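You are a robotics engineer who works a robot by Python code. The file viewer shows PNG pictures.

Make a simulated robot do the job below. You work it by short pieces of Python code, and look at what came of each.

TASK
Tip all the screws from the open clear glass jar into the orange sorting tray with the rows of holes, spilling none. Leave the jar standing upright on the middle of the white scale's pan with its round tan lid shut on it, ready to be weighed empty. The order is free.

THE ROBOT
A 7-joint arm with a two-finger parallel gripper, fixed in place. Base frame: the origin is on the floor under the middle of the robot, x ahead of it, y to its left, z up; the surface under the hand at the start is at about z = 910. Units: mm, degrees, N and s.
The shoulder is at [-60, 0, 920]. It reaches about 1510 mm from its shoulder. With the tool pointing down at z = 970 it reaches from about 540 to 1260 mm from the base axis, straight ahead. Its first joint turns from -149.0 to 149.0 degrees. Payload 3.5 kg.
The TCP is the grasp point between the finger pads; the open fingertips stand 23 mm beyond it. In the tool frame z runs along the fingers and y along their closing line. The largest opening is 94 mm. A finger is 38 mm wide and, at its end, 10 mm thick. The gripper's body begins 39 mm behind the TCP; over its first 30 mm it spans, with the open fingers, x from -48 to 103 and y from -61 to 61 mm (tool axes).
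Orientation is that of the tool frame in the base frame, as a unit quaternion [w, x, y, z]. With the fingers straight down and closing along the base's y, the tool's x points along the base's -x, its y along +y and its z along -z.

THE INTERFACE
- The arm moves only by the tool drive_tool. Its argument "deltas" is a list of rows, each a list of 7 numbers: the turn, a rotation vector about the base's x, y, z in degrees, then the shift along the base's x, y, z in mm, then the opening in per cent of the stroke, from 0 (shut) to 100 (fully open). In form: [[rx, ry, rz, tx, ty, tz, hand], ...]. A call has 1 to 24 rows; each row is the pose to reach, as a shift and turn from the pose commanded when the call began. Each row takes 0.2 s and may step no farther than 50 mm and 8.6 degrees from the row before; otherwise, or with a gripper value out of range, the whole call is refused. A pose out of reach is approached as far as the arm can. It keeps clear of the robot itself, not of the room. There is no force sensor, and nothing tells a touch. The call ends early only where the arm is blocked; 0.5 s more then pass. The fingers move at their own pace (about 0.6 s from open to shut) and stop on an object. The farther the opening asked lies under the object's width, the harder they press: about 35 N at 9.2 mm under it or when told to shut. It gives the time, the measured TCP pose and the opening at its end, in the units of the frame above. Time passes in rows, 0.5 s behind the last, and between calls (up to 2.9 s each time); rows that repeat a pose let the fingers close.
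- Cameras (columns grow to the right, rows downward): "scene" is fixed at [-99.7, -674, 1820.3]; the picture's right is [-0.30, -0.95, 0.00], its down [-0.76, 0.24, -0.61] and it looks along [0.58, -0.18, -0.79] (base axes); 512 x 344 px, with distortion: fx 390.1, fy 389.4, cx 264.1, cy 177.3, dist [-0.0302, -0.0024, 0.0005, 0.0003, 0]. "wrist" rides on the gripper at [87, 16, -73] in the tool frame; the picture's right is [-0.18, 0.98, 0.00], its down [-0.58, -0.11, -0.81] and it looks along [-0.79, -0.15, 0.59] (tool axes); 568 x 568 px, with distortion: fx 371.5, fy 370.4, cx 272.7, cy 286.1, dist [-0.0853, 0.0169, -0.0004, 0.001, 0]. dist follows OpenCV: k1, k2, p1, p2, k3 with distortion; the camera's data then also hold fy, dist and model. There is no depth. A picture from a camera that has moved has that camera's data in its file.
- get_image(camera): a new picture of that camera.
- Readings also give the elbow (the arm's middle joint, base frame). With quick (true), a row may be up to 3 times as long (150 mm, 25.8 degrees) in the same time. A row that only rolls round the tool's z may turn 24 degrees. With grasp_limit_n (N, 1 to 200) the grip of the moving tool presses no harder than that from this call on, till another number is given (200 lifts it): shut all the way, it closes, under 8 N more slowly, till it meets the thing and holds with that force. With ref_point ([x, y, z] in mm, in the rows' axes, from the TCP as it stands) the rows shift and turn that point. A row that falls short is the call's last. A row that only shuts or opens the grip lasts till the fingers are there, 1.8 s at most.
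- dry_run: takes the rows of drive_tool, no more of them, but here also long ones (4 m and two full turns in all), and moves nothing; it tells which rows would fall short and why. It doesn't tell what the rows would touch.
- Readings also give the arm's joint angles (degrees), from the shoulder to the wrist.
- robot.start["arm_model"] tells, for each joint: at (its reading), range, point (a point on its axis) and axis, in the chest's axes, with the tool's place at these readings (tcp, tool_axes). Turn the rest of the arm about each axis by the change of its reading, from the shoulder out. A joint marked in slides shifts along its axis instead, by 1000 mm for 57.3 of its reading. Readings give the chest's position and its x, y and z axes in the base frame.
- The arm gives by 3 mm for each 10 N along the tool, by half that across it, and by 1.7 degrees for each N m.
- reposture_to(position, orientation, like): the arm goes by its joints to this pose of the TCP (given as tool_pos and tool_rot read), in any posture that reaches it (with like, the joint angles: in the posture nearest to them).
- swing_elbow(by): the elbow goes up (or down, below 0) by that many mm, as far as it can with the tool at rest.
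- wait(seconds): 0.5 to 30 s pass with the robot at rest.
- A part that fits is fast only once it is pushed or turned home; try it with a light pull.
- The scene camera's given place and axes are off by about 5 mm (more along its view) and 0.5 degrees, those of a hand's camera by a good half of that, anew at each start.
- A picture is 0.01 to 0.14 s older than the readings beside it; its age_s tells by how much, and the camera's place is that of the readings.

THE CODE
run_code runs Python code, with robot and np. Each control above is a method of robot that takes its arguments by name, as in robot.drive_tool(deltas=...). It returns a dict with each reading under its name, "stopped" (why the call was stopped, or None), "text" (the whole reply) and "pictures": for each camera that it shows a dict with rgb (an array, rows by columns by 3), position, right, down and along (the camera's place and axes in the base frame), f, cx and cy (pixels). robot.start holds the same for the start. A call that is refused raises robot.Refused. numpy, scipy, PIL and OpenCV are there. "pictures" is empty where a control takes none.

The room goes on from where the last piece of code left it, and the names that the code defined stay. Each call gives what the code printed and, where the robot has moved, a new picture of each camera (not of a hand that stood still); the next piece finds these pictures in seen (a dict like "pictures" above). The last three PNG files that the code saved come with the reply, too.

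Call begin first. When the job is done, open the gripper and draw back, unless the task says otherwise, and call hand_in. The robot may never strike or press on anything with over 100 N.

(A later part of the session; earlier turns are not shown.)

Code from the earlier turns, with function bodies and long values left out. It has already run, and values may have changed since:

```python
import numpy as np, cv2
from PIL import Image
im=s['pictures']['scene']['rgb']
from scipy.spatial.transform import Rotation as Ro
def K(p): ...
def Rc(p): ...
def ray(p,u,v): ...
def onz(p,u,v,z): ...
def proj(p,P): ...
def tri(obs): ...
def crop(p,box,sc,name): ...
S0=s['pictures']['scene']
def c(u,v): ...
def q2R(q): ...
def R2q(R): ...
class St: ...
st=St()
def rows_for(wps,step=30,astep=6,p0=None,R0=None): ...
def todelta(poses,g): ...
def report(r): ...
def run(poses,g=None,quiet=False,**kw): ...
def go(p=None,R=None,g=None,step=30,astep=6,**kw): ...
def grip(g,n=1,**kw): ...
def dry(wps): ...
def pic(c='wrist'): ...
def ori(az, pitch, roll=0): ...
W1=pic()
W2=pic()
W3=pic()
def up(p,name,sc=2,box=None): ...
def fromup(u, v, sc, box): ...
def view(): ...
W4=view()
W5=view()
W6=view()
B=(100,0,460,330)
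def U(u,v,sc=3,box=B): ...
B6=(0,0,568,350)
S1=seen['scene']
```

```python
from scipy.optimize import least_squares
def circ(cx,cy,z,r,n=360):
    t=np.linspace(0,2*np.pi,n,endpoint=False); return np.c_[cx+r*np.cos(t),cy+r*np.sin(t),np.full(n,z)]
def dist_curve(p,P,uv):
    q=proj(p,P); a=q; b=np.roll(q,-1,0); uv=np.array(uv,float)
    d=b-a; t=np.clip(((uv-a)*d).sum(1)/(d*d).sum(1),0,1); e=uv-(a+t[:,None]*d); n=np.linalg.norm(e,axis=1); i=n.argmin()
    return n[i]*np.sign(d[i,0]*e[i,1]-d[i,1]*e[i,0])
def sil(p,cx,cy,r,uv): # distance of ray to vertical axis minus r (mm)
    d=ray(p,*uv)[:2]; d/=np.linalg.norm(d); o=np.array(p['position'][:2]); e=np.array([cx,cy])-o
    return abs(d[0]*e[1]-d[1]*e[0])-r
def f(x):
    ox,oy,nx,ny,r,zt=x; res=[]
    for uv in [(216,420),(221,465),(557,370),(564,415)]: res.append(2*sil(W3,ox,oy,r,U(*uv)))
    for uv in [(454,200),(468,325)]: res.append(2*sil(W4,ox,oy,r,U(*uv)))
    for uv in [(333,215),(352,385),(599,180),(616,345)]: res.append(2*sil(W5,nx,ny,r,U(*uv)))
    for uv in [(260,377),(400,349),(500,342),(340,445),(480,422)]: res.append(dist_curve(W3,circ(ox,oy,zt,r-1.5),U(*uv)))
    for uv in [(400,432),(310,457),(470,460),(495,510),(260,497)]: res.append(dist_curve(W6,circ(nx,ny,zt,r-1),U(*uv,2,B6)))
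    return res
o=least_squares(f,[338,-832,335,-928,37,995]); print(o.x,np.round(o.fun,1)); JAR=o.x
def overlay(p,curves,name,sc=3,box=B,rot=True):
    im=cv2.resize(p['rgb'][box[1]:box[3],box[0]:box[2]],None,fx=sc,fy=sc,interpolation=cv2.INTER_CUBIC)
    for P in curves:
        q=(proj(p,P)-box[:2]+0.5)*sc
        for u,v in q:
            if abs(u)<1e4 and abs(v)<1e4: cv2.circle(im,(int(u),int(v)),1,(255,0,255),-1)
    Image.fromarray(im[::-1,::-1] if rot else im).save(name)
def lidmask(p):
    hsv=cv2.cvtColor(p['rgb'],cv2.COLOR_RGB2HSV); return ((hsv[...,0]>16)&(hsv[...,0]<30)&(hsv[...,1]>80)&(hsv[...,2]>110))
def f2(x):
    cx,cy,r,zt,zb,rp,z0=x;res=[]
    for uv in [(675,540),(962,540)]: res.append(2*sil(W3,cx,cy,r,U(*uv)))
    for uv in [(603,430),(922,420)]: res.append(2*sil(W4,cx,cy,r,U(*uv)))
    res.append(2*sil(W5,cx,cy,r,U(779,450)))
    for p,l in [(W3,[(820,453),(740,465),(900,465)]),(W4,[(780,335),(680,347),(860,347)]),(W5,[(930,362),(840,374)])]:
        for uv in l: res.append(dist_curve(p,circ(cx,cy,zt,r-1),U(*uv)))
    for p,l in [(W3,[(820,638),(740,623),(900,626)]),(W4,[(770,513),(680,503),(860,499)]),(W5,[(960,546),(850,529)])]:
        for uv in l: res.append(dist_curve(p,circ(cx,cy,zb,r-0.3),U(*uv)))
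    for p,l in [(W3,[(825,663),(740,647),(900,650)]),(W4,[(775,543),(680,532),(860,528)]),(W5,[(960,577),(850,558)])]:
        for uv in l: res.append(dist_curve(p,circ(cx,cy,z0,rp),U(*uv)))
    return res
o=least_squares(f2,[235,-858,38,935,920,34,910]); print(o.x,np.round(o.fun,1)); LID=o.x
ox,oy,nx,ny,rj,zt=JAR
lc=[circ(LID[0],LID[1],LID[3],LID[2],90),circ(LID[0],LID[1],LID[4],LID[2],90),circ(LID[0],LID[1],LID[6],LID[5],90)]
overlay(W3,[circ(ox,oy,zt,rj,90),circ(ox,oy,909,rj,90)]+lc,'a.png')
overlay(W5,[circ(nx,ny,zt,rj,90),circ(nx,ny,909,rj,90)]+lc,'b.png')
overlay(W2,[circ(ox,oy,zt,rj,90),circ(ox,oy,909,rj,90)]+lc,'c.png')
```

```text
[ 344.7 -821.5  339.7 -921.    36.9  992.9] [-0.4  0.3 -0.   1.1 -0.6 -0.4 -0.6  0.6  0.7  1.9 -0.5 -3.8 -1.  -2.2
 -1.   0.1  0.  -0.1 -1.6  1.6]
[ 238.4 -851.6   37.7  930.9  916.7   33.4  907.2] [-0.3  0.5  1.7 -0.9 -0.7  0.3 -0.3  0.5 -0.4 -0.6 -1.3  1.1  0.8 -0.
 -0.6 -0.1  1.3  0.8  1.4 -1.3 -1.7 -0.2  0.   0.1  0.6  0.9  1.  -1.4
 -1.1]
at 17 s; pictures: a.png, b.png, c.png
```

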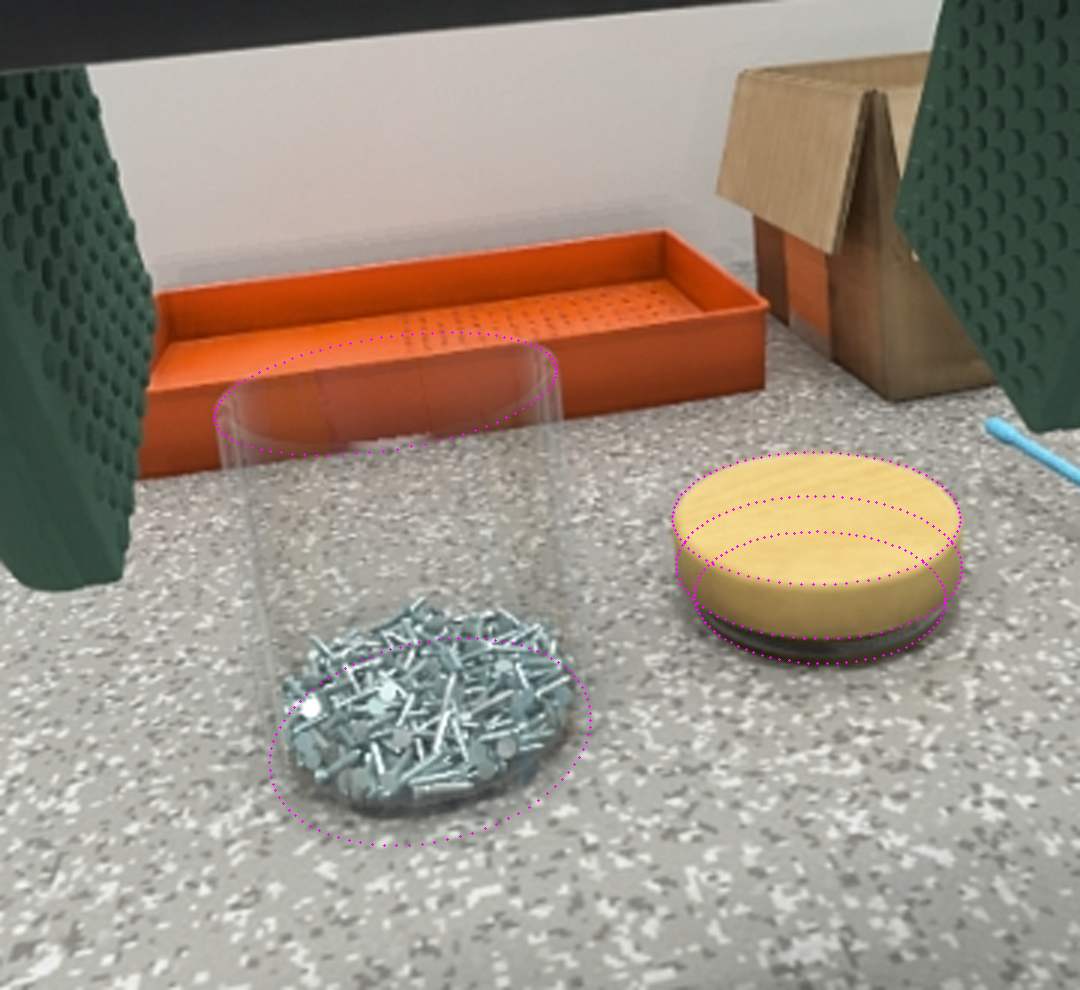

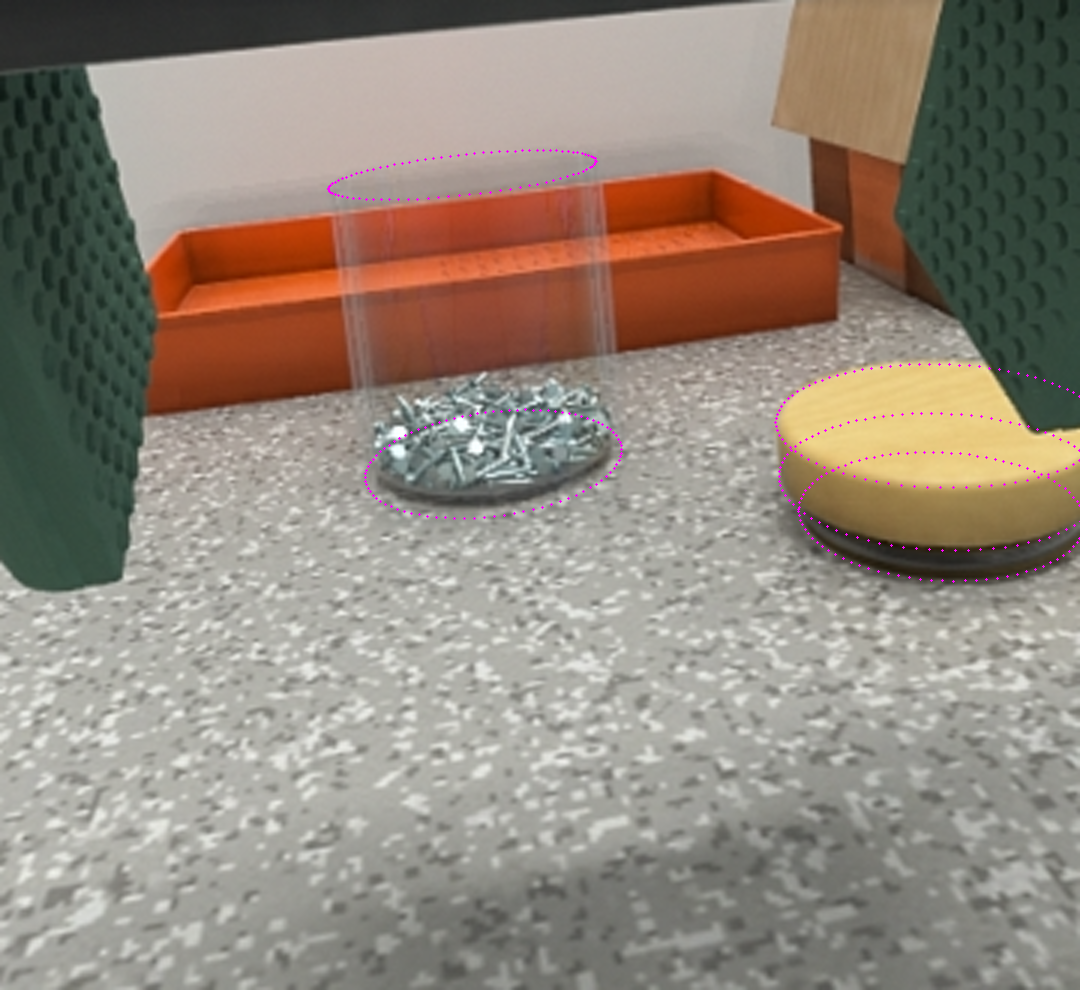

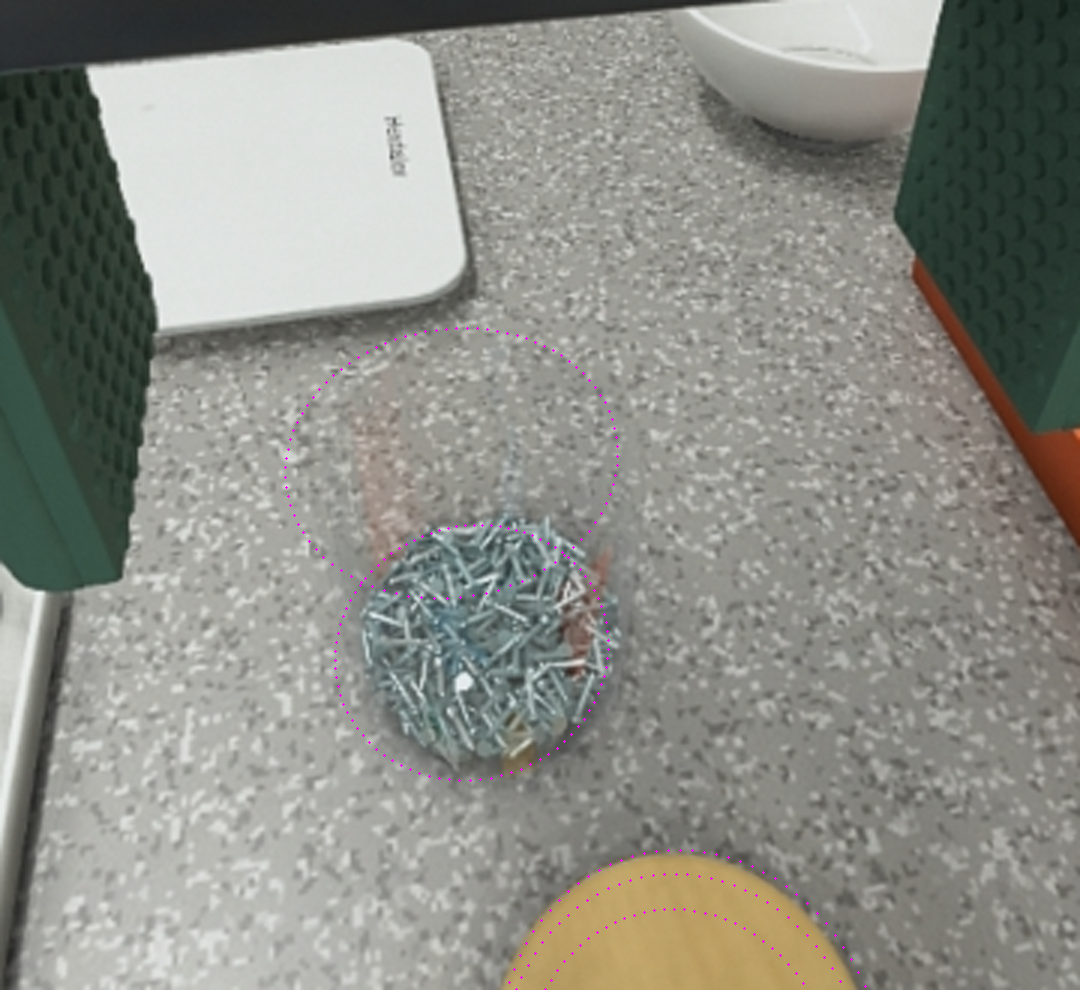

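```python
import time; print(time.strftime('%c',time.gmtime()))
def view():
    r=robot.wait(seconds=0.5); p=dict(pic()); p['tp']=np.array(r['tool_pos'],float); p['tR']=q2R(r['tool_rot']); p['w']=r['width']; return p
CV=[]
for p,R in [((300,-850,1090),ori(90,90)),((300,-850,1090),ori(45,90)),((300,-850,1090),ori(0,90)),((310,-850,1090),ori(90,75)),((330,-850,1090),ori(135,90)),((300,-850,1090),ori(180,90)),((320,-850,1090),ori(-135,80))]:
    go(p,R); CV.append(view())
im=np.vstack([np.hstack([v['rgb'][:340] for v in CV[:3]]),np.hstack([v['rgb'][:340] for v in CV[3:6]])]); Image.fromarray(im).save('a.png')
```

```text
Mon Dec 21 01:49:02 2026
t 18.0 pos [300.9, -846.8, 1092.4] err [0.9 3.2 2.4] rerr [-0.1  0.1  0.2] w 93.9 J [66.8, 110.6, 12.5, 12.9, -0.1, -110.6, 23.0] stopped None
t 20.6 pos [300.6, -848.2, 1090.9] err [0.6 1.8 0.9] rerr [-0.   0.   0.3] w 93.9 J [66.9, 110.5, 12.5, 12.9, 0.1, -110.6, 68.0] stopped None
t 23.0 pos [300.7, -848.0, 1090.8] err [0.7 2.  0.8] rerr [0.1 0.  0. ] w 93.9 J [66.9, 110.5, 12.5, 12.9, 0.0, -110.6, 113.0] stopped None
t 25.8 pos [307.5, -849.0, 1088.8] err [-2.5  1.  -1.2] rerr [ -6.1   4.3 -39.2] w 93.9 J [67.6, 109.9, 13.0, 13.4, 6.6, -115.1, 64.4] stopped None
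t 28.3 pos [328.4, -849.0, 1089.7] err [-1.6  1.  -0.3] rerr [ -0.2  -8.7 -38.8] w 93.9 J [66.4, 110.5, 12.3, 12.7, 6.1, -104.4, 19.4] stopped None
t 29.9 pos [316.2, -847.1, 1089.2] err [16.2  2.9 -0.8] rerr [  4.6  -7.9 -66.5] w 93.9 J [67.4, 110.5, 12.3, 12.7, 8.0, -106.6, 1.9] stopped None
t: 29.9
tool_pos: [316.2, -847.1, 1089.2]
tool_rot: [0.065, 0.548, 0.833, 0.038]
width: 93.9
joint angles: [67.4, 110.5, 12.3, 12.7, 8.0, -106.6, 1.9]
elbow: [255.7, -759.1, 1225.2]
out of reach, approached as far as the arm can: row 4 (row 4: the arm would meet the robot's body; short by 3.0 mm and 5.0 degrees)
joints allow a turn about the tool's z of: [170.0, -170.0]
chest position: [-60.4, -0.8, 918.1]
chest axes: [[1.0, 0.0, 0.0005], [0.0, 1.0, 0.0012], [-0.0005, -0.0012, 1.0]]
Traceback (most recent call last):
  File "code12", line 7, in <module>
    go(p,R); CV.append(view())
    ~~^^^^^
  File "code3", line 38, in go
    return run(rows_for([(p,R)],step,astep),g,**kw)
  File "code3", line 33, in run
    raise RuntimeError('stopped')
RuntimeError: stopped
at 30 s; pictures: scene, wrist
```

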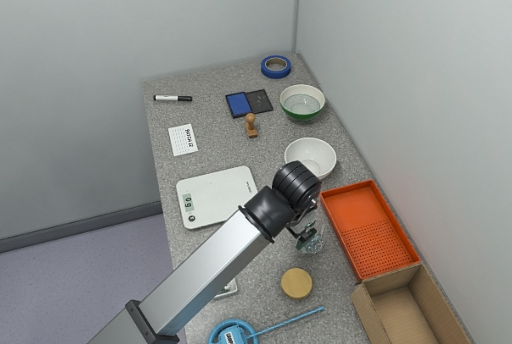

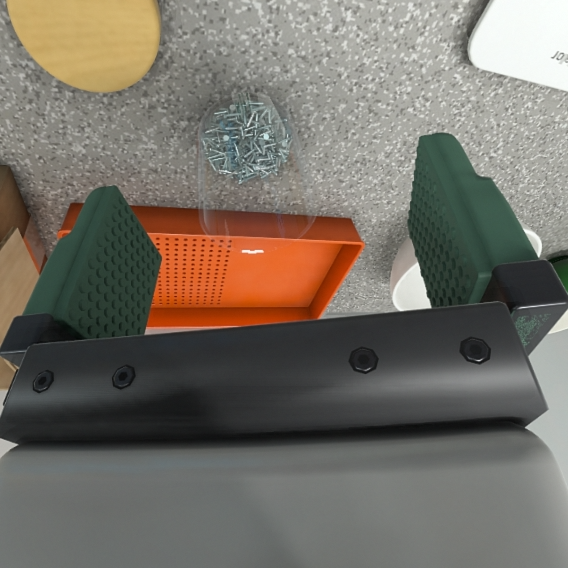

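```python
def sync():
    r=robot.wait(seconds=0.5); st.p=np.array(r['tool_pos'],float); st.R=q2R(r['tool_rot']); st.last=r; return r
def run(poses,g=None,quiet=False,**kw):
    if g is not None: st.g=g
    for i in range(0,len(poses),24):
        ch=poses[i:i+24]
        r=robot.drive_tool(deltas=todelta(ch,st.g),**kw)
        st.last=r
        st.p,st.R=np.array(ch[-1][0],float),ch[-1][1]
        if r['stopped'] or 'out of reach' in r['text'] or np.linalg.norm(np.array(r['tool_pos'])-st.p)>25 or np.degrees((q2R(r['tool_rot'])*st.R.inv()).magnitude())>5:
            report(r); print(r['text'])
            st.p=np.array(r['tool_pos'],float); st.R=q2R(r['tool_rot'])
            raise RuntimeError('stopped')
    if not quiet: report(r)
    return r
SH=np.array([-60.1,0.3,919.])
def ik(p,R):
    M=R.as_matrix(); w=np.array(p,float)-172*M[:,2]; d=w-SH; L=np.linalg.norm(d); b=d/L
    j1=-np.degrees(np.arctan2(d[1],d[0])); j2=90+np.degrees(np.arcsin(b[2]))
    l=np.cross([0,0,1],b); l/=np.linalg.norm(l); u=np.cross(b,l)
    z=M[:,2]; j6=-np.degrees(np.arccos(z@b))
    j5=np.degrees(np.arctan2(z@l,-z@u))
    ax=Ro.from_rotvec(b*np.radians(j5)).apply(l)   # wrist pitch axis
    x0=np.cross(ax,z)
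    j7=np.degrees(np.arctan2(np.cross(x0,M[:,0])@z,x0@M[:,0]))
    return np.array([j1,j2,L,j5,j6,j7]),w
r=sync(); print(ik(st.p,st.R),r['joint angles']); print(ik([321.4,-696.6,1052.5],ori(-90,60,180)),'[58.0, 111.4, 6.5, 6.9, -15.4, -85.6, 29.9]')
for p,R in [((330,-850,1090),ori(135,90)),((300,-850,1090),ori(180,90)),((320,-850,1090),ori(-135,80))]:
    print(ik(p,R)[0]); go(p,R); CV.append(view())
im=np.vstack([np.hstack([v['rgb'][:340] for v in CV[:3]]),np.hstack([v['rgb'][:340] for v in CV[-3:]])]); Image.fromarray(im).save('a.png')
```

```text
(array([  67.5,  110.4,  976.8,    8.1, -106.5,    1.7]), array([ 290.2, -845.7, 1258.9])) [67.4, 110.4, 12.3, 12.7, 8.0, -106.6, 1.8]
(array([ 58. , 111.4, 773.6, -15.4, -85.5,  29.6]), array([ 321.4, -610.6, 1201.5])) [58.0, 111.4, 6.5, 6.9, -15.4, -85.6, 29.9]
[  65.4  110.1  996.4   -0.  -110.1  -20.4]
t 30.7 pos [316.0, -847.1, 1088.9] err [-14.    2.9  -1.1] rerr [  1.2  -8.6 -21.6] w 93.9 J [67.4, 110.4, 12.3, 12.7, 8.0, -106.6, 1.9] stopped None
t: 30.7
tool_pos: [316.0, -847.1, 1088.9]
tool_rot: [0.065, 0.548, 0.833, 0.038]
width: 93.9
joint angles: [67.4, 110.4, 12.3, 12.7, 8.0, -106.6, 1.9]
elbow: [255.7, -759.1, 1225.2]
out of reach, approached as far as the arm can: row 1 (row 1: the arm would meet the robot's body; short by 4.0 mm and 6.0 degrees)
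joints allow a turn about the tool's z of: [170.0, -170.0]
chest position: [-60.4, -0.8, 918.1]
chest axes: [[1.0, 0.0, 0.0005], [0.0, 1.0, 0.0012], [-0.0005, -0.0012, 1.0]]
Traceback (most recent call last):
  File "code13", line 30, in <module>
    print(ik(p,R)[0]); go(p,R); CV.append(view())
                       ~~^^^^^
  File "code3", line 38, in go
    return run(rows_for([(p,R)],step,astep),g,**kw)
  File "code13", line 14, in run
    raise RuntimeError('stopped')
RuntimeError: stopped
at 31 s; pictures: scene, wrist
```

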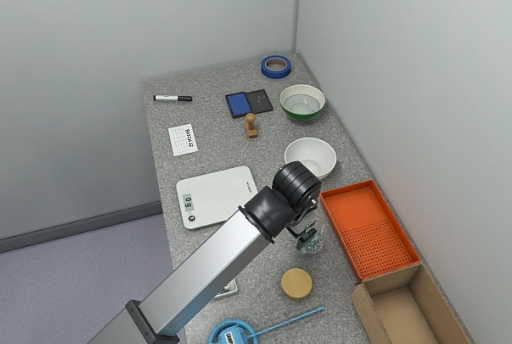

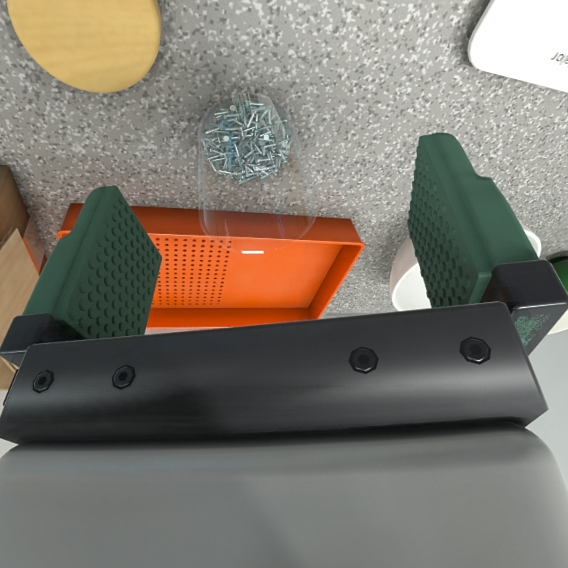

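```python
def check(poses):
    # dry run on thinned rows
    idx=np.unique(np.linspace(0,len(poses)-1,min(24,len(poses))).round().astype(int))
    r=robot.dry_run(deltas=todelta([poses[i] for i in idx],st.g))
    ok='every row is in reach' in r['text']
    if not ok: print(r['text'])
    return ok
def path(wps,g=None,step=30,astep=6,**kw):
    ps=rows_for(wps,step,astep)
    if not check(ps): raise RuntimeError('dry run failed')
    return run(ps,g,**kw)
def go(p=None,R=None,g=None,step=30,astep=6,**kw):
    return path([(st.p if p is None else p, st.R if R is None else R)],g,step,astep,**kw)
sync()
go((320,-860,1090),ori(-68,75,180)); CV.append(view())
go((320,-860,1090),ori(-68,75,180+45)); CV.append(view())
for p,R in [((300,-850,1090),ori(180,90)),((320,-850,1090),ori(-135,80))]:
    print(ik(p,R)[0]); go(p,R); CV.append(view())
im=np.vstack([np.hstack([v['rgb'][:340] for v in CV[:3]]),np.hstack([v['rgb'][:340] for v in CV[-3:]])]); Image.fromarray(im).save('a.png')
```

```text
t 32.4 pos [320.2, -860.7, 1089.5] err [ 0.2 -0.7 -0.5] rerr [ 0.1  0.1 -0.5] w 93.9 J [66.0, 110.7, 11.8, 12.2, -0.8, -95.8, 2.2] stopped None
t 34.8 pos [319.9, -860.7, 1089.6] err [-0.1 -0.7 -0.4] rerr [ 0.3 -0.1 -0.3] w 93.9 J [66.1, 110.7, 11.8, 12.1, -0.4, -95.8, 47.2] stopped None
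[  67.   110.4  985.1   -0.  -110.4  -67. ]
t 39.6 pos [300.4, -850.5, 1091.2] err [ 0.4 -0.5  1.2] rerr [-0.2  0.2 -0.2] w 93.9 J [66.9, 110.5, 12.6, 12.9, -0.4, -110.3, -66.8] stopped None
[  64.2  110.3  982.    -9.9 -106.7 -112.3]
t 42.2 pos [320.6, -850.4, 1089.2] err [ 0.6 -0.4 -0.8] rerr [-0.1 -0.1 -0.1] w 93.9 J [64.1, 110.3, 12.5, 12.8, -9.9, -106.8, -112.2] stopped None
at 43 s; pictures: scene, wrist, a.png
```

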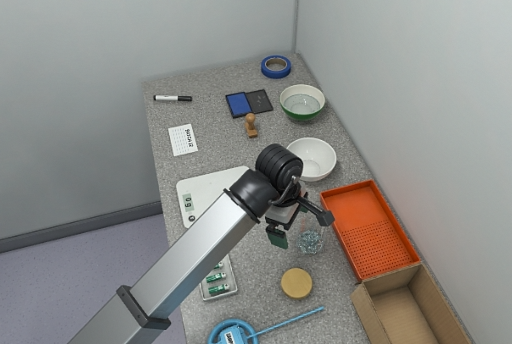

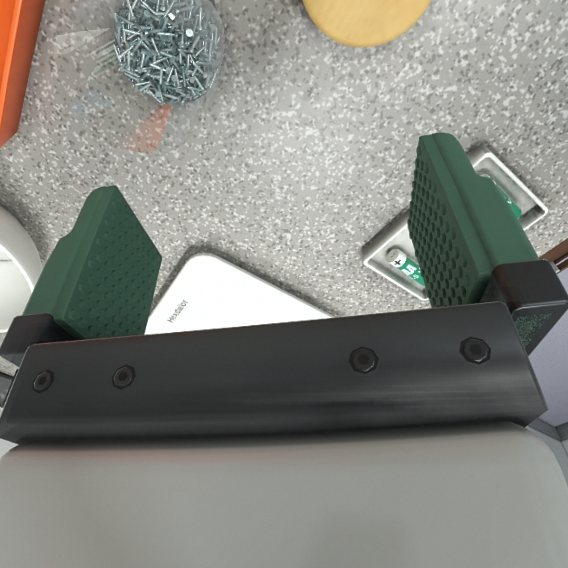

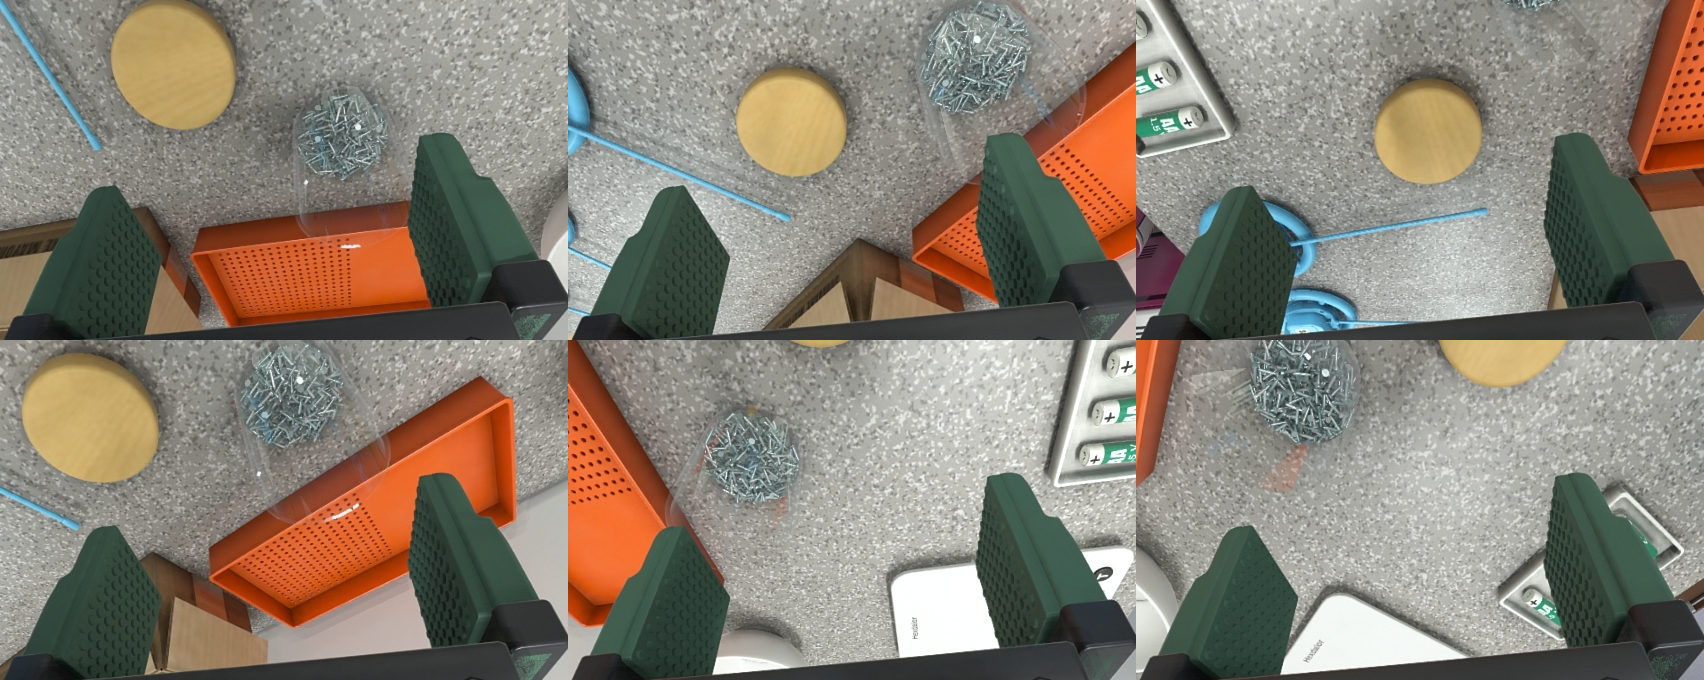

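```python
gm=np.ones((568,568),np.uint8)
cv2.fillPoly(gm,[np.array([(0,310),(15,305),(55,235),(90,180),(120,180),(168,255),(152,328),(420,300),(402,225),(415,128),(458,128),(500,175),(545,255),(568,265),(568,568),(0,568)])],0)
def corr(p,x):
    q=dict(p); Rm=Rc(p); Rn=Ro.from_rotvec(np.radians(x[3:6])).as_matrix()@Rm
    q['position']=np.array(p['position'])+Rm.T@x[:3]; q['right'],q['down'],q['along']=Rn; return q
X0,Y0,res_=130,-1000,0.7; NX,NY=700,560
gx,gy=np.meshgrid(X0+res_*np.arange(NX),Y0+res_*np.arange(NY))
def ortho(p,z,useg=True):
    P=np.c_[gx.ravel(),gy.ravel(),np.full(gx.size,z)]
    Xc=(P-p['position'])@Rc(p).T
    ok=(Xc[:,2]>50)&(np.hypot(Xc[:,0],Xc[:,1])<1.15*Xc[:,2])
    q=proj(p,P).astype(np.float32); q[~ok]=-10
    mx,my=q[:,0].reshape(NY,NX),q[:,1].reshape(NY,NX)
    g=cv2.cvtColor(p['rgb'],cv2.COLOR_RGB2GRAY).astype(np.float32)
    o=cv2.remap(g,mx,my,cv2.INTER_LINEAR); m=cv2.remap(gm if useg else np.ones(g.shape,np.uint8),mx,my,cv2.INTER_NEAREST)
    o=cv2.GaussianBlur(o,(0,0),1.0)-cv2.GaussianBlur(o,(0,0),4)
    return o,m
def matches(views,x,z,S=22,H=20):
    cs=[corr(v,x) for v in views]; os_=[ortho(v,z) for v in cs]; M=[]
    for i in range(len(views)):
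        for j in range(i+1,len(views)):
            (a,ma),(b,mb)=os_[i],os_[j]
            for v in range(S+H,NY-S-H,36):
                for u in range(S+H,NX-S-H,36):
                    if ma[v-H:v+H+1,u-H:u+H+1].min()==0 or mb[v-H-5:v+H+6,u-H-5:u+H+6].min()==0: continue
                    t=a[v-H:v+H+1,u-H:u+H+1]
                    cc=cv2.matchTemplate(b[v-H-S:v+H+S+1,u-H-S:u+H+S+1],t,cv2.TM_CCOEFF_NORMED)
                    k=np.unravel_index(cc.argmax(),cc.shape)
                    if cc[k]<0.7 or min(k)==0 or max(k)==2*S: continue
                    c2=cc.copy(); c2[max(0,k[0]-4):k[0]+5,max(0,k[1]-4):k[1]+5]=0
                    if c2.max()>0.45: continue
                    sp=lambda l,m,r:0.5*(l-r)/(l-2*m+r)
                    dv=k[0]-S+sp(*cc[k[0]-1:k[0]+2,k[1]]); du=k[1]-S+sp(*cc[k[0],k[1]-1:k[1]+2])
                    Pa=[X0+res_*u,Y0+res_*v,z]; Pb=[X0+res_*(u+du),Y0+res_*(v+dv),z]
                    M.append((i,j,*proj(cs[i],Pa)[0],*proj(cs[j],Pb)[0]))
    return np.array(M)
views=[W2,W3,W4,W5,W6]+CV
M=matches(views,np.zeros(6),909); print(len(M))
def nrm(uv,p): 
    n=cv2.undistortPoints(np.ascontiguousarray(uv[:,None,:]),K(p),np.array(p['dist'],float))[:,0]; return np.c_[n,np.ones(len(n))]
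def solve(views,M):
    na,nb=nrm(M[:,2:4],views[0]),nrm(M[:,4:6],views[0]); I,J=M[:,0].astype(int),M[:,1].astype(int)
    def f(x):
        cs=[corr(v,x) for v in views]; Rs=np.array([Rc(v) for v in cs]); Ps=np.array([v['position'] for v in cs])
        def hit(n,I):
            d=np.einsum('nji,nj->ni',Rs[I],n); o=Ps[I]; return (o+d*((x[6]-o[:,2])/d[:,2])[:,None])[:,:2]
        return np.r_[(hit(na,I)-hit(nb,J)).ravel(),x[:3]/3,x[3:6]/0.3]
    print('before',np.sqrt(np.mean(f(np.r_[np.zeros(6),909])**2)))
    o=least_squares(f,np.r_[np.zeros(6),909],loss='soft_l1',f_scale=0.7)
    print(np.round(o.x,2).tolist(),'rms',np.sqrt(np.mean(o.fun**2)),'med',np.median(abs(o.fun))); return o
o=solve(views,M); M=matches(views,o.x[:6],o.x[6],S=10); print(len(M)); o=solve(views,M); CAL=o.x[:6]; ZB=o.x[6]
rr=o.fun[:-6].reshape(-1,2)
for i in range(len(views)):
    a=np.vstack([rr[M[:,0]==i],-rr[M[:,1]==i]]); print(i,len(a),np.round(np.median(a,0),2).tolist())
```

```text
1817
before 2.5059583089872177
[2.13, 4.6, -0.26, 0.02, 0.33, -0.01, 912.33] rms 1.2157856106431115 med 0.5959737189448617
1846
before 2.4347349653730483
[2.3, 4.55, -0.3, 0.04, 0.36, -0.01, 912.36] rms 1.0877166371386784 med 0.6104264843535816
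0 358 [0.15, 0.23]
1 368 [-0.76, 0.27]
2 216 [0.23, 2.36]
3 306 [-0.87, -1.03]
4 180 [-0.1, -0.2]
5 266 [0.26, -0.94]
6 245 [0.33, -0.51]
7 183 [0.21, -0.52]
8 280 [0.75, 0.8]
9 285 [0.02, 0.05]
10 257 [-0.13, -0.16]
11 185 [-0.28, 1.05]
12 317 [0.36, 0.02]
13 246 [-0.67, -0.12]
at 43 s; pictures: none, as the robot has not moved
```

```python
def solve2(views,M):
    na,nb=nrm(M[:,2:4],views[0]),nrm(M[:,4:6],views[0]); I,J=M[:,0].astype(int),M[:,1].astype(int); n=len(views)
    def f(x):
        e=x[7:].reshape(n,6)
        cs=[corr(v,x[:6]+e[i]) for i,v in enumerate(views)]; Rs=np.array([Rc(v) for v in cs]); Ps=np.array([v['position'] for v in cs])
        def hit(n,I):
            d=np.einsum('nji,nj->ni',Rs[I],n); o=Ps[I]; return (o+d*((x[6]-o[:,2])/d[:,2])[:,None])[:,:2]
        r=(hit(na,I)-hit(nb,J)).ravel()/0.6
        r=np.sign(r)*np.sqrt(2*np.log1p(r*r/2))
        return np.r_[r,x[:3]/2.5,x[3:6]/0.3,(e[:,:3]/0.5).ravel(),(e[:,3:]/0.1).ravel(),(x[6]-910)/2]
    o=least_squares(f,np.r_[CAL,ZB,np.zeros(6*n)])
    print(np.round(o.x[:7],2).tolist(),'med',0.6*np.median(abs(o.fun)))
    print('sd',np.round(np.sqrt(np.diag(np.linalg.inv(o.jac.T@o.jac)))[:7],2).tolist()); return o
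o2=solve2(views,M); E=o2.x[7:].reshape(-1,6); print(np.round(E,2).tolist())
CAL=o2.x[:6]; ZB=o2.x[6]
VC=[corr(v,CAL+E[i]) for i,v in enumerate(views)]
W2r,W3r,W4r,W5r,W6r=views[:5]
W2,W3,W4,W5,W6=VC[:5]
o=least_squares(f,[338,-832,335,-928,37,995]); print(o.x,np.round(o.fun,1)); JAR=o.x
o=least_squares(f2,[235,-858,38,935,920,34,910]); print(o.x,np.round(o.fun,1)); LID=o.x
ox,oy,nx,ny,rj,zt=JAR
lc=[circ(LID[0],LID[1],LID[3],LID[2],90),circ(LID[0],LID[1],LID[4],LID[2],90)]
jc=[circ(nx,ny,zt,rj,90),circ(nx,ny,ZB,rj,90)]
overlay(VC[5],jc+lc,'a.png',3,(80,0,440,280),False)
overlay(VC[6],jc+lc,'b.png',3,(150,0,540,220),False)
overlay(VC[12],jc+lc,'c.png',3,(60,0,340,260),False)
```

```text
[1.86, 2.18, 1.98, 0.05, 0.17, 0.11, 910.8] med 0.03717173252316363
sd [0.29, 0.76, 0.87, 0.03, 0.09, 0.05, 0.64]
[[-0.3, 0.07, -0.09, 0.0, 0.01, 0.03], [0.55, -0.13, 0.37, -0.04, -0.01, 0.01], [-0.39, 0.66, 0.36, 0.07, -0.08, -0.05], [0.39, -0.78, -0.43, 0.04, -0.01, 0.03], [0.17, -0.07, -0.55, -0.07, -0.04, -0.02], [-0.09, -0.55, 0.63, -0.09, 0.03, -0.02], [-0.08, 0.22, -0.21, -0.01, 0.03, 0.11], [-0.17, 0.12, 0.31, -0.0, 0.05, -0.03], [-0.04, 0.76, 0.08, 0.08, -0.02, -0.01], [-0.25, -0.13, 0.05, -0.01, 0.03, 0.01], [0.29, -0.76, 0.42, -0.06, 0.01, -0.05], [0.17, 0.19, -0.46, -0.01, 0.02, -0.04], [-0.31, -0.01, -0.54, 0.02, -0.02, -0.09], [0.13, 0.5, 0.14, 0.08, 0.02, 0.13]]
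[ 345.4 -824.4  340.5 -922.7   36.9  994.7] [-0.1  0.6 -0.5  0.7  0.1  0.4 -0.6  0.3  0.3  1.9 -0.5 -3.9 -1.1 -2.2
 -1.2  0.2 -0.  -0.  -1.8  1.3]
[ 240.4 -850.6   37.3  935.1  921.    34.2  912.5] [-0.2  0.2  0.4 -0.3 -0.   0.1 -0.5  0.3  0.4  0.  -0.4  0.1 -0.2  0.1
 -0.4 -0.1  0.2 -0.4  0.5  0.1 -0.2 -0.1 -0.  -0.1 -0.2 -0.3  0.2  0.2
  0.3]
at 43 s; pictures: a.png, b.png, c.png
```

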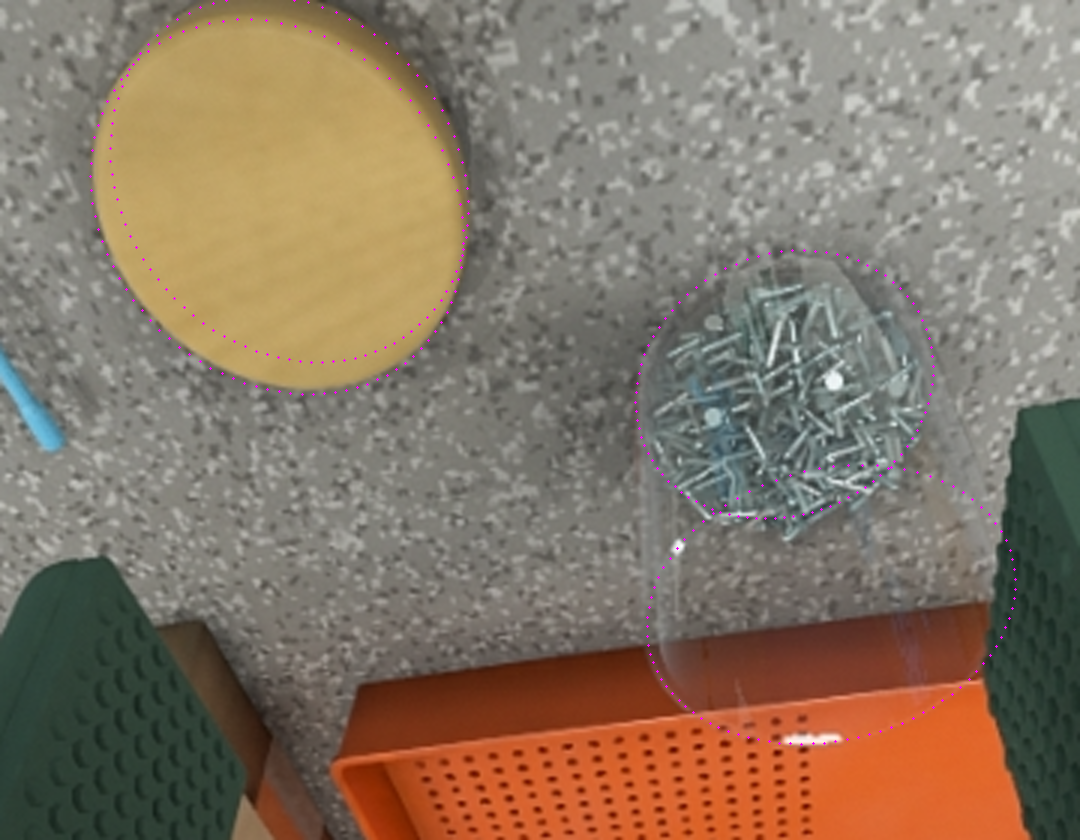

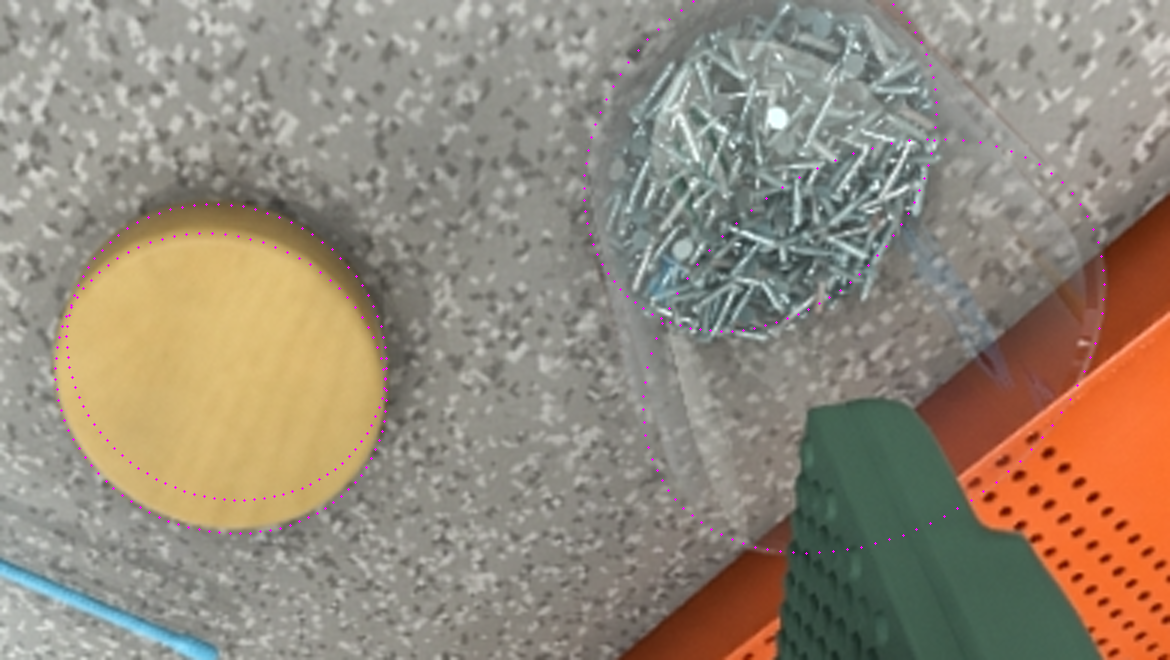

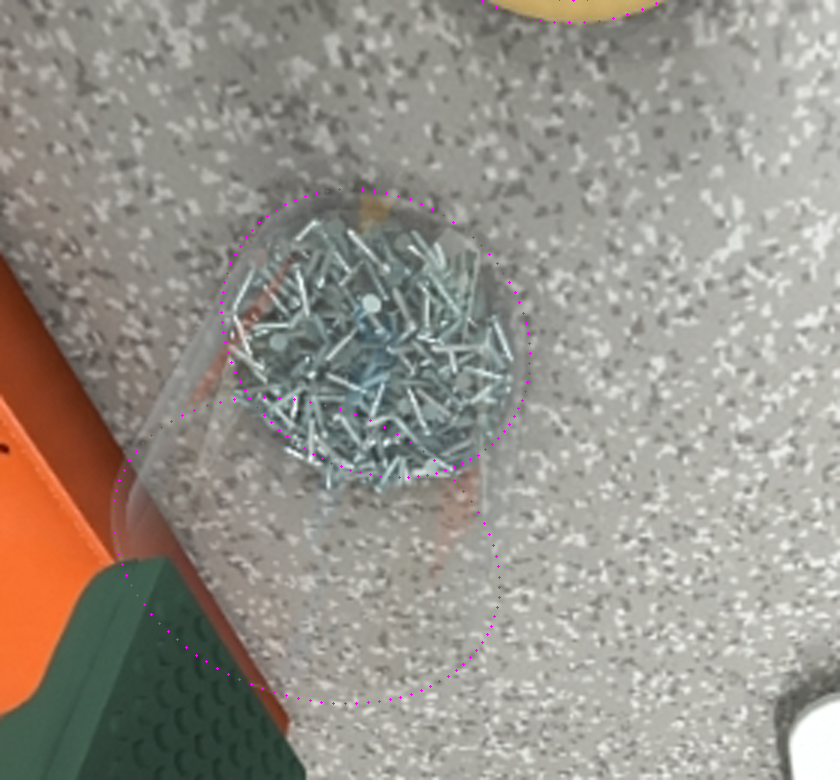

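```python
def U2(u,v): return (u,v)
print('tray near right top',tri([(W3,*U(767,303)),(W4,*U(730,209)),(W5,*U(843,229)),(W6,*U(752,370,2,B6))]))
print('tray far right top',tri([(W3,*U(667,231)),(W4,*U(631,156)),(W5,*U(716,169)),(W6,*U(657,160,2,B6))]))
print('tray floor far right',tri([(W3,*U(667,277)),(W5,*U(714,222)),(W6,*U(648,200,2,B6))]))
print('near left top',onz(W6,*U(74,470,2,B6),944),'far left top',onz(W5,*U(182,231),944))
print('wall',onz(W6,*U(30,253,2,B6),911),onz(W6,*U(690,172,2,B6),911))
W1r=W1; W1=corr(W1r,CAL)
# colour orthophotos
def orthoc(p,z,x0,x1,y0,y1,res=0.5):
    gx,gy=np.meshgrid(np.arange(x0,x1,res),np.arange(y1,y0,-res))
    P=np.c_[gx.ravel(),gy.ravel(),np.full(gx.size,z)]
    Xc=(P-p['position'])@Rc(p).T
    ok=(Xc[:,2]>30)&(np.hypot(Xc[:,0],Xc[:,1])<1.2*Xc[:,2])
    q=proj(p,P).astype(np.float32); q[~ok]=-10
    return cv2.remap(p['rgb'],q[:,0].reshape(gx.shape),q[:,1].reshape(gx.shape),cv2.INTER_CUBIC)
def grid(im,x0,x1,y0,y1,res=0.5,d=50):
    im=im.copy()
    for x in range(int(np.ceil(x0/d))*d,int(x1),d):
        u=int((x-x0)/res); cv2.line(im,(u,0),(u,im.shape[0]),(0,0,255),1); cv2.putText(im,str(x),(u+2,12),0,0.45,(0,0,255),1)
    for y in range(int(np.ceil(y0/d))*d,int(y1),d):
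        v=int((y1-y)/res); cv2.line(im,(0,v),(im.shape[1],v),(0,0,255),1); cv2.putText(im,str(y),(2,v-2),0,0.45,(0,0,255),1)
    return im
bx=(140,660,-1220,-900)
Image.fromarray(grid(orthoc(VC[8],944,*bx),*bx)).save('a.png')
# floor height from hole pattern
bx2=(215,320,-1130,-1040)
for z in range(908,930,2):
    a=orthoc(W6,z,*bx2)[...,0].astype(float); b=orthoc(VC[11],z,*bx2)[...,0].astype(float); c_=orthoc(VC[5],z,*bx2)[...,0].astype(float)
    hp=lambda a:(cv2.GaussianBlur(a,(0,0),1)-cv2.GaussianBlur(a,(0,0),6))[20:100].ravel()
    print(z,np.round(np.corrcoef([hp(a),hp(b),hp(c_)])[[0,0,1],[1,2,2]],2).tolist())
bx=(400,700,-900,-580)
Image.fromarray(np.hstack([grid(orthoc(W1,928,*bx),*bx),grid(orthoc(VC[12],928,*bx),*bx)])).save('b.png')
```

```text
tray near right top (array([ 199. , -997.5,  946.8]), [array([-0.4, -0.6]), array([0.5, 0.1]), array([0.1, 0.4]), array([-0.1,  0.2])])
tray far right top (array([  198.1, -1156.2,   946.2]), [array([-0.1,  0.4]), array([-0.6, -0. ]), array([ 0. , -0.3]), array([ 0.9, -0.1])])
tray floor far right (array([  202.2, -1152.3,   920.8]), [array([ 0.5, -0.5]), array([-0.1,  0.4]), array([-0.5,  0.1])])
near left top [ 463.7 -999.8  944. ] far left top [  464.3 -1172.    944. ]
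wall [  570.7 -1184.7   911. ] [  164.8 -1188.8   911. ]
908 [-0.31, -0.13, 0.11]
910 [-0.28, 0.03, 0.27]
912 [-0.18, 0.25, 0.46]
914 [0.06, 0.49, 0.65]
916 [0.44, 0.75, 0.81]
918 [0.79, 0.9, 0.92]
920 [0.97, 0.97, 0.97]
922 [0.85, 0.9, 0.93]
924 [0.49, 0.73, 0.82]
926 [0.08, 0.46, 0.65]
928 [-0.2, 0.19, 0.43]
at 43 s; pictures: a.png, b.png
```

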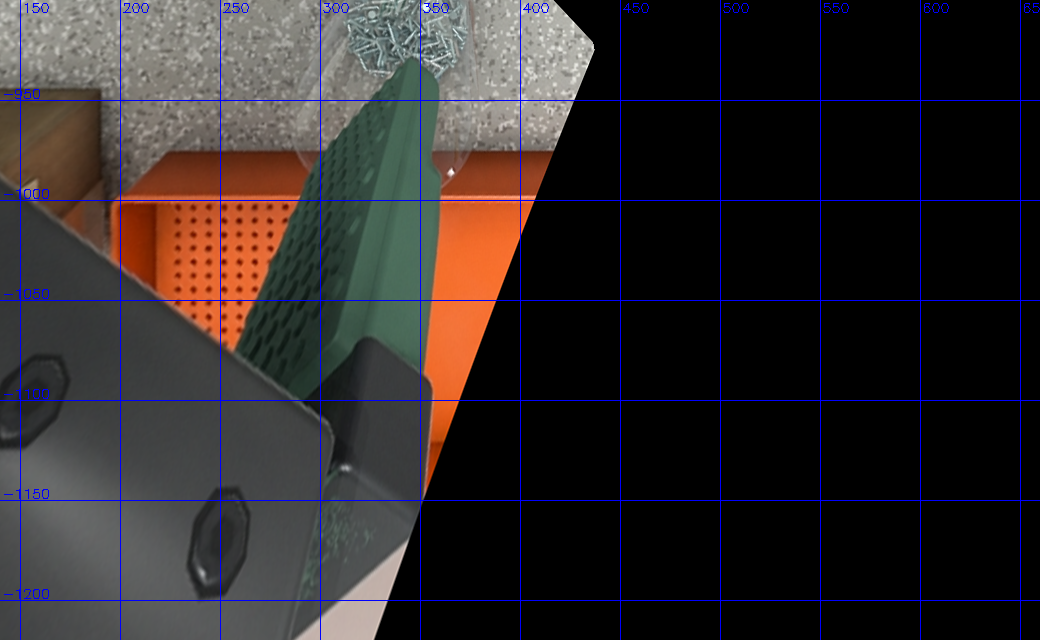

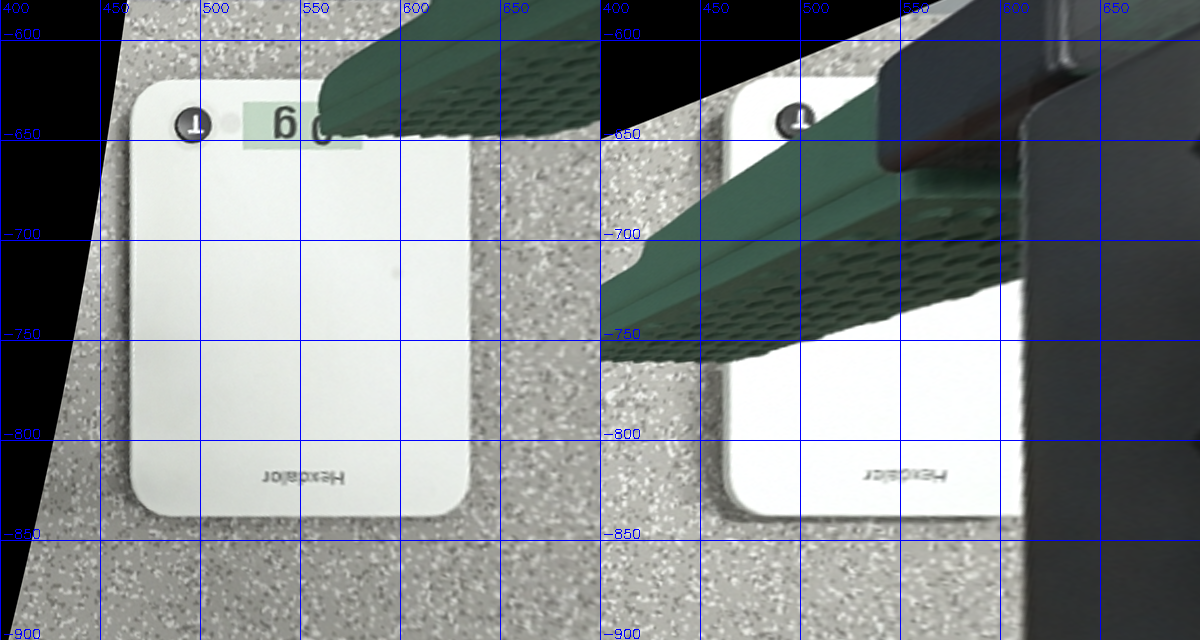

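```python
def view():
    r=robot.wait(seconds=0.5); p=corr(pic(),CAL); p['tp']=np.array(r['tool_pos'],float); p['tR']=q2R(r['tool_rot']); p['w']=r['width']; return p
RD=ori(180,90)
go((240.4,-850.6,1060),RD)
go((240.4,-850.6,985),RD,step=20)
V=view()
overlay(V,jc+lc,'a.png',2,(0,0,568,350),False)
```

```text
t 44.6 pos [240.3, -851.9, 1059.7] err [-0.1 -1.3 -0.3] rerr [ 0.  -0.2 -0.3] w 93.9 J [70.6, 109.2, 11.7, 12.0, 0.1, -109.0, -70.3] stopped None
t 45.9 pos [239.5, -851.0, 985.7] err [-0.9 -0.4  0.7] rerr [-0.1 -0.1 -0.2] w 93.9 J [70.5, 104.9, 11.1, 11.4, 0.0, -104.7, -70.4] stopped None
at 46 s; pictures: scene, wrist, a.png
```

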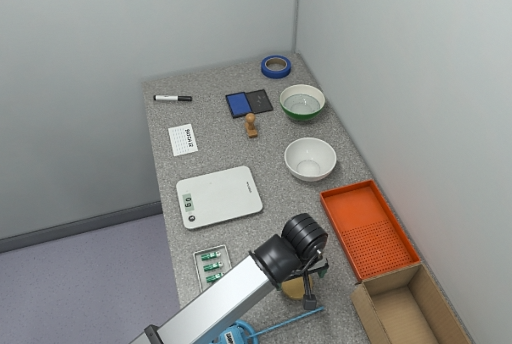

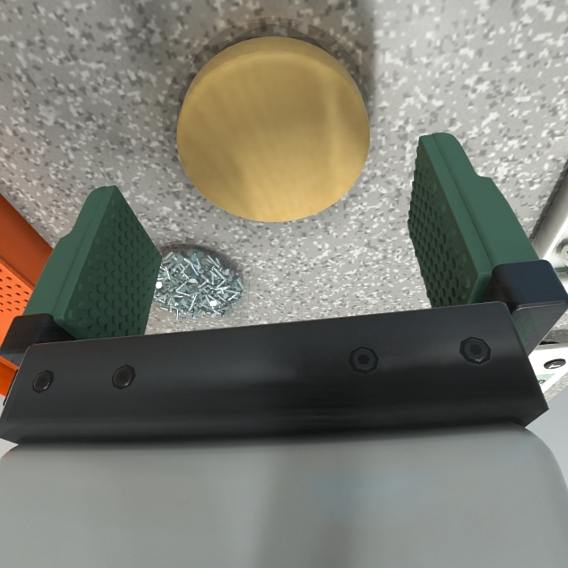

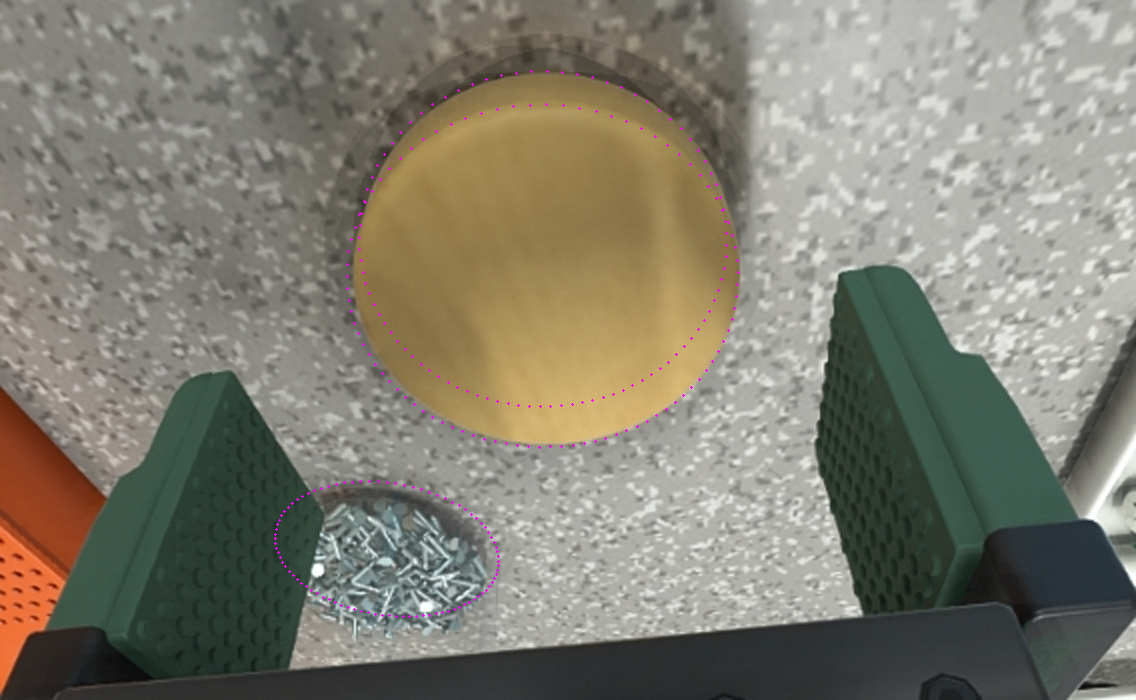

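```python
go((241.0,-850.2,944.5),RD,step=10)
r=grip(0,1,grasp_limit_n=25); r=grip(0,4)
VL=view(); print(VL['w'],VL['tp'])
```

```text
t 47.8 pos [240.8, -851.4, 945.0] err [-0.2 -1.2  0.5] rerr [-0.1 -0.1 -0.2] w 93.9 J [70.5, 102.4, 10.8, 11.1, 0.0, -102.2, -70.4] stopped None
t 49.4 pos [239.9, -851.5, 945.4] err [-1.1 -1.3  0.9] rerr [0.2 0.1 0.1] w 73.7 J [70.5, 102.4, 10.9, 11.2, 0.0, -102.6, -70.4] stopped None
t 50.3 pos [239.9, -851.6, 945.4] err [-1.1 -1.4  0.9] rerr [0.2 0.1 0.1] w 73.7 J [70.5, 102.4, 10.9, 11.2, -0.1, -102.6, -70.4] stopped None
73.7 [ 239.9 -851.6  945.4]
at 51 s; pictures: scene, wrist
```

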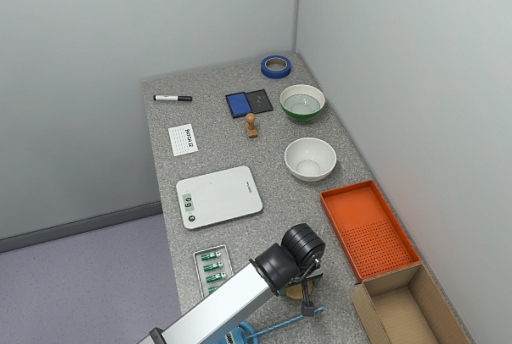

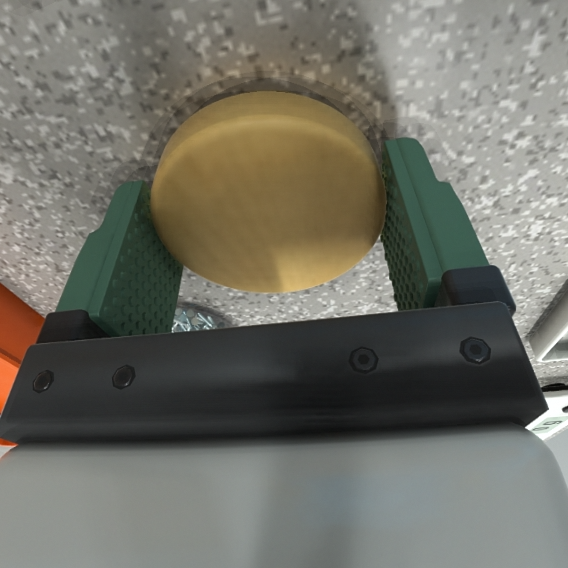

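```python
path([((241,-850.2,1000),RD),((270,-795,1010),RD),((410,-795,1010),RD),((410,-795,960),RD)],step=20)
V=view()
go((410,-795,944.5),RD,step=5)
r=grip(100,3); 
go((410,-795,1060),RD,step=20)
V=view()
```

```text
t 54.6 pos [411.4, -796.0, 960.9] err [ 1.4 -1.   0.9] rerr [0.2 0.2 0. ] w 73.7 J [59.4, 103.0, 11.6, 11.9, -0.1, -103.3, -59.3] stopped None
t 56.2 pos [410.8, -796.1, 944.9] err [ 0.8 -1.1  0.4] rerr [0.2 0.1 0. ] w 73.7 J [59.4, 102.1, 11.5, 11.8, -0.1, -102.3, -59.4] stopped None
t 57.2 pos [410.4, -796.7, 944.0] err [ 0.4 -1.7 -0.5] rerr [ 0.2 -0.   0. ] w 93.5 J [59.4, 102.1, 11.5, 11.7, 0.0, -102.2, -59.4] stopped None
t 58.9 pos [410.2, -795.2, 1061.0] err [ 0.2 -0.2  1. ] rerr [ 0.2 -0.   0. ] w 93.5 J [59.4, 108.8, 12.4, 12.6, 0.0, -108.9, -59.3] stopped None
at 59 s; pictures: scene, wrist
```

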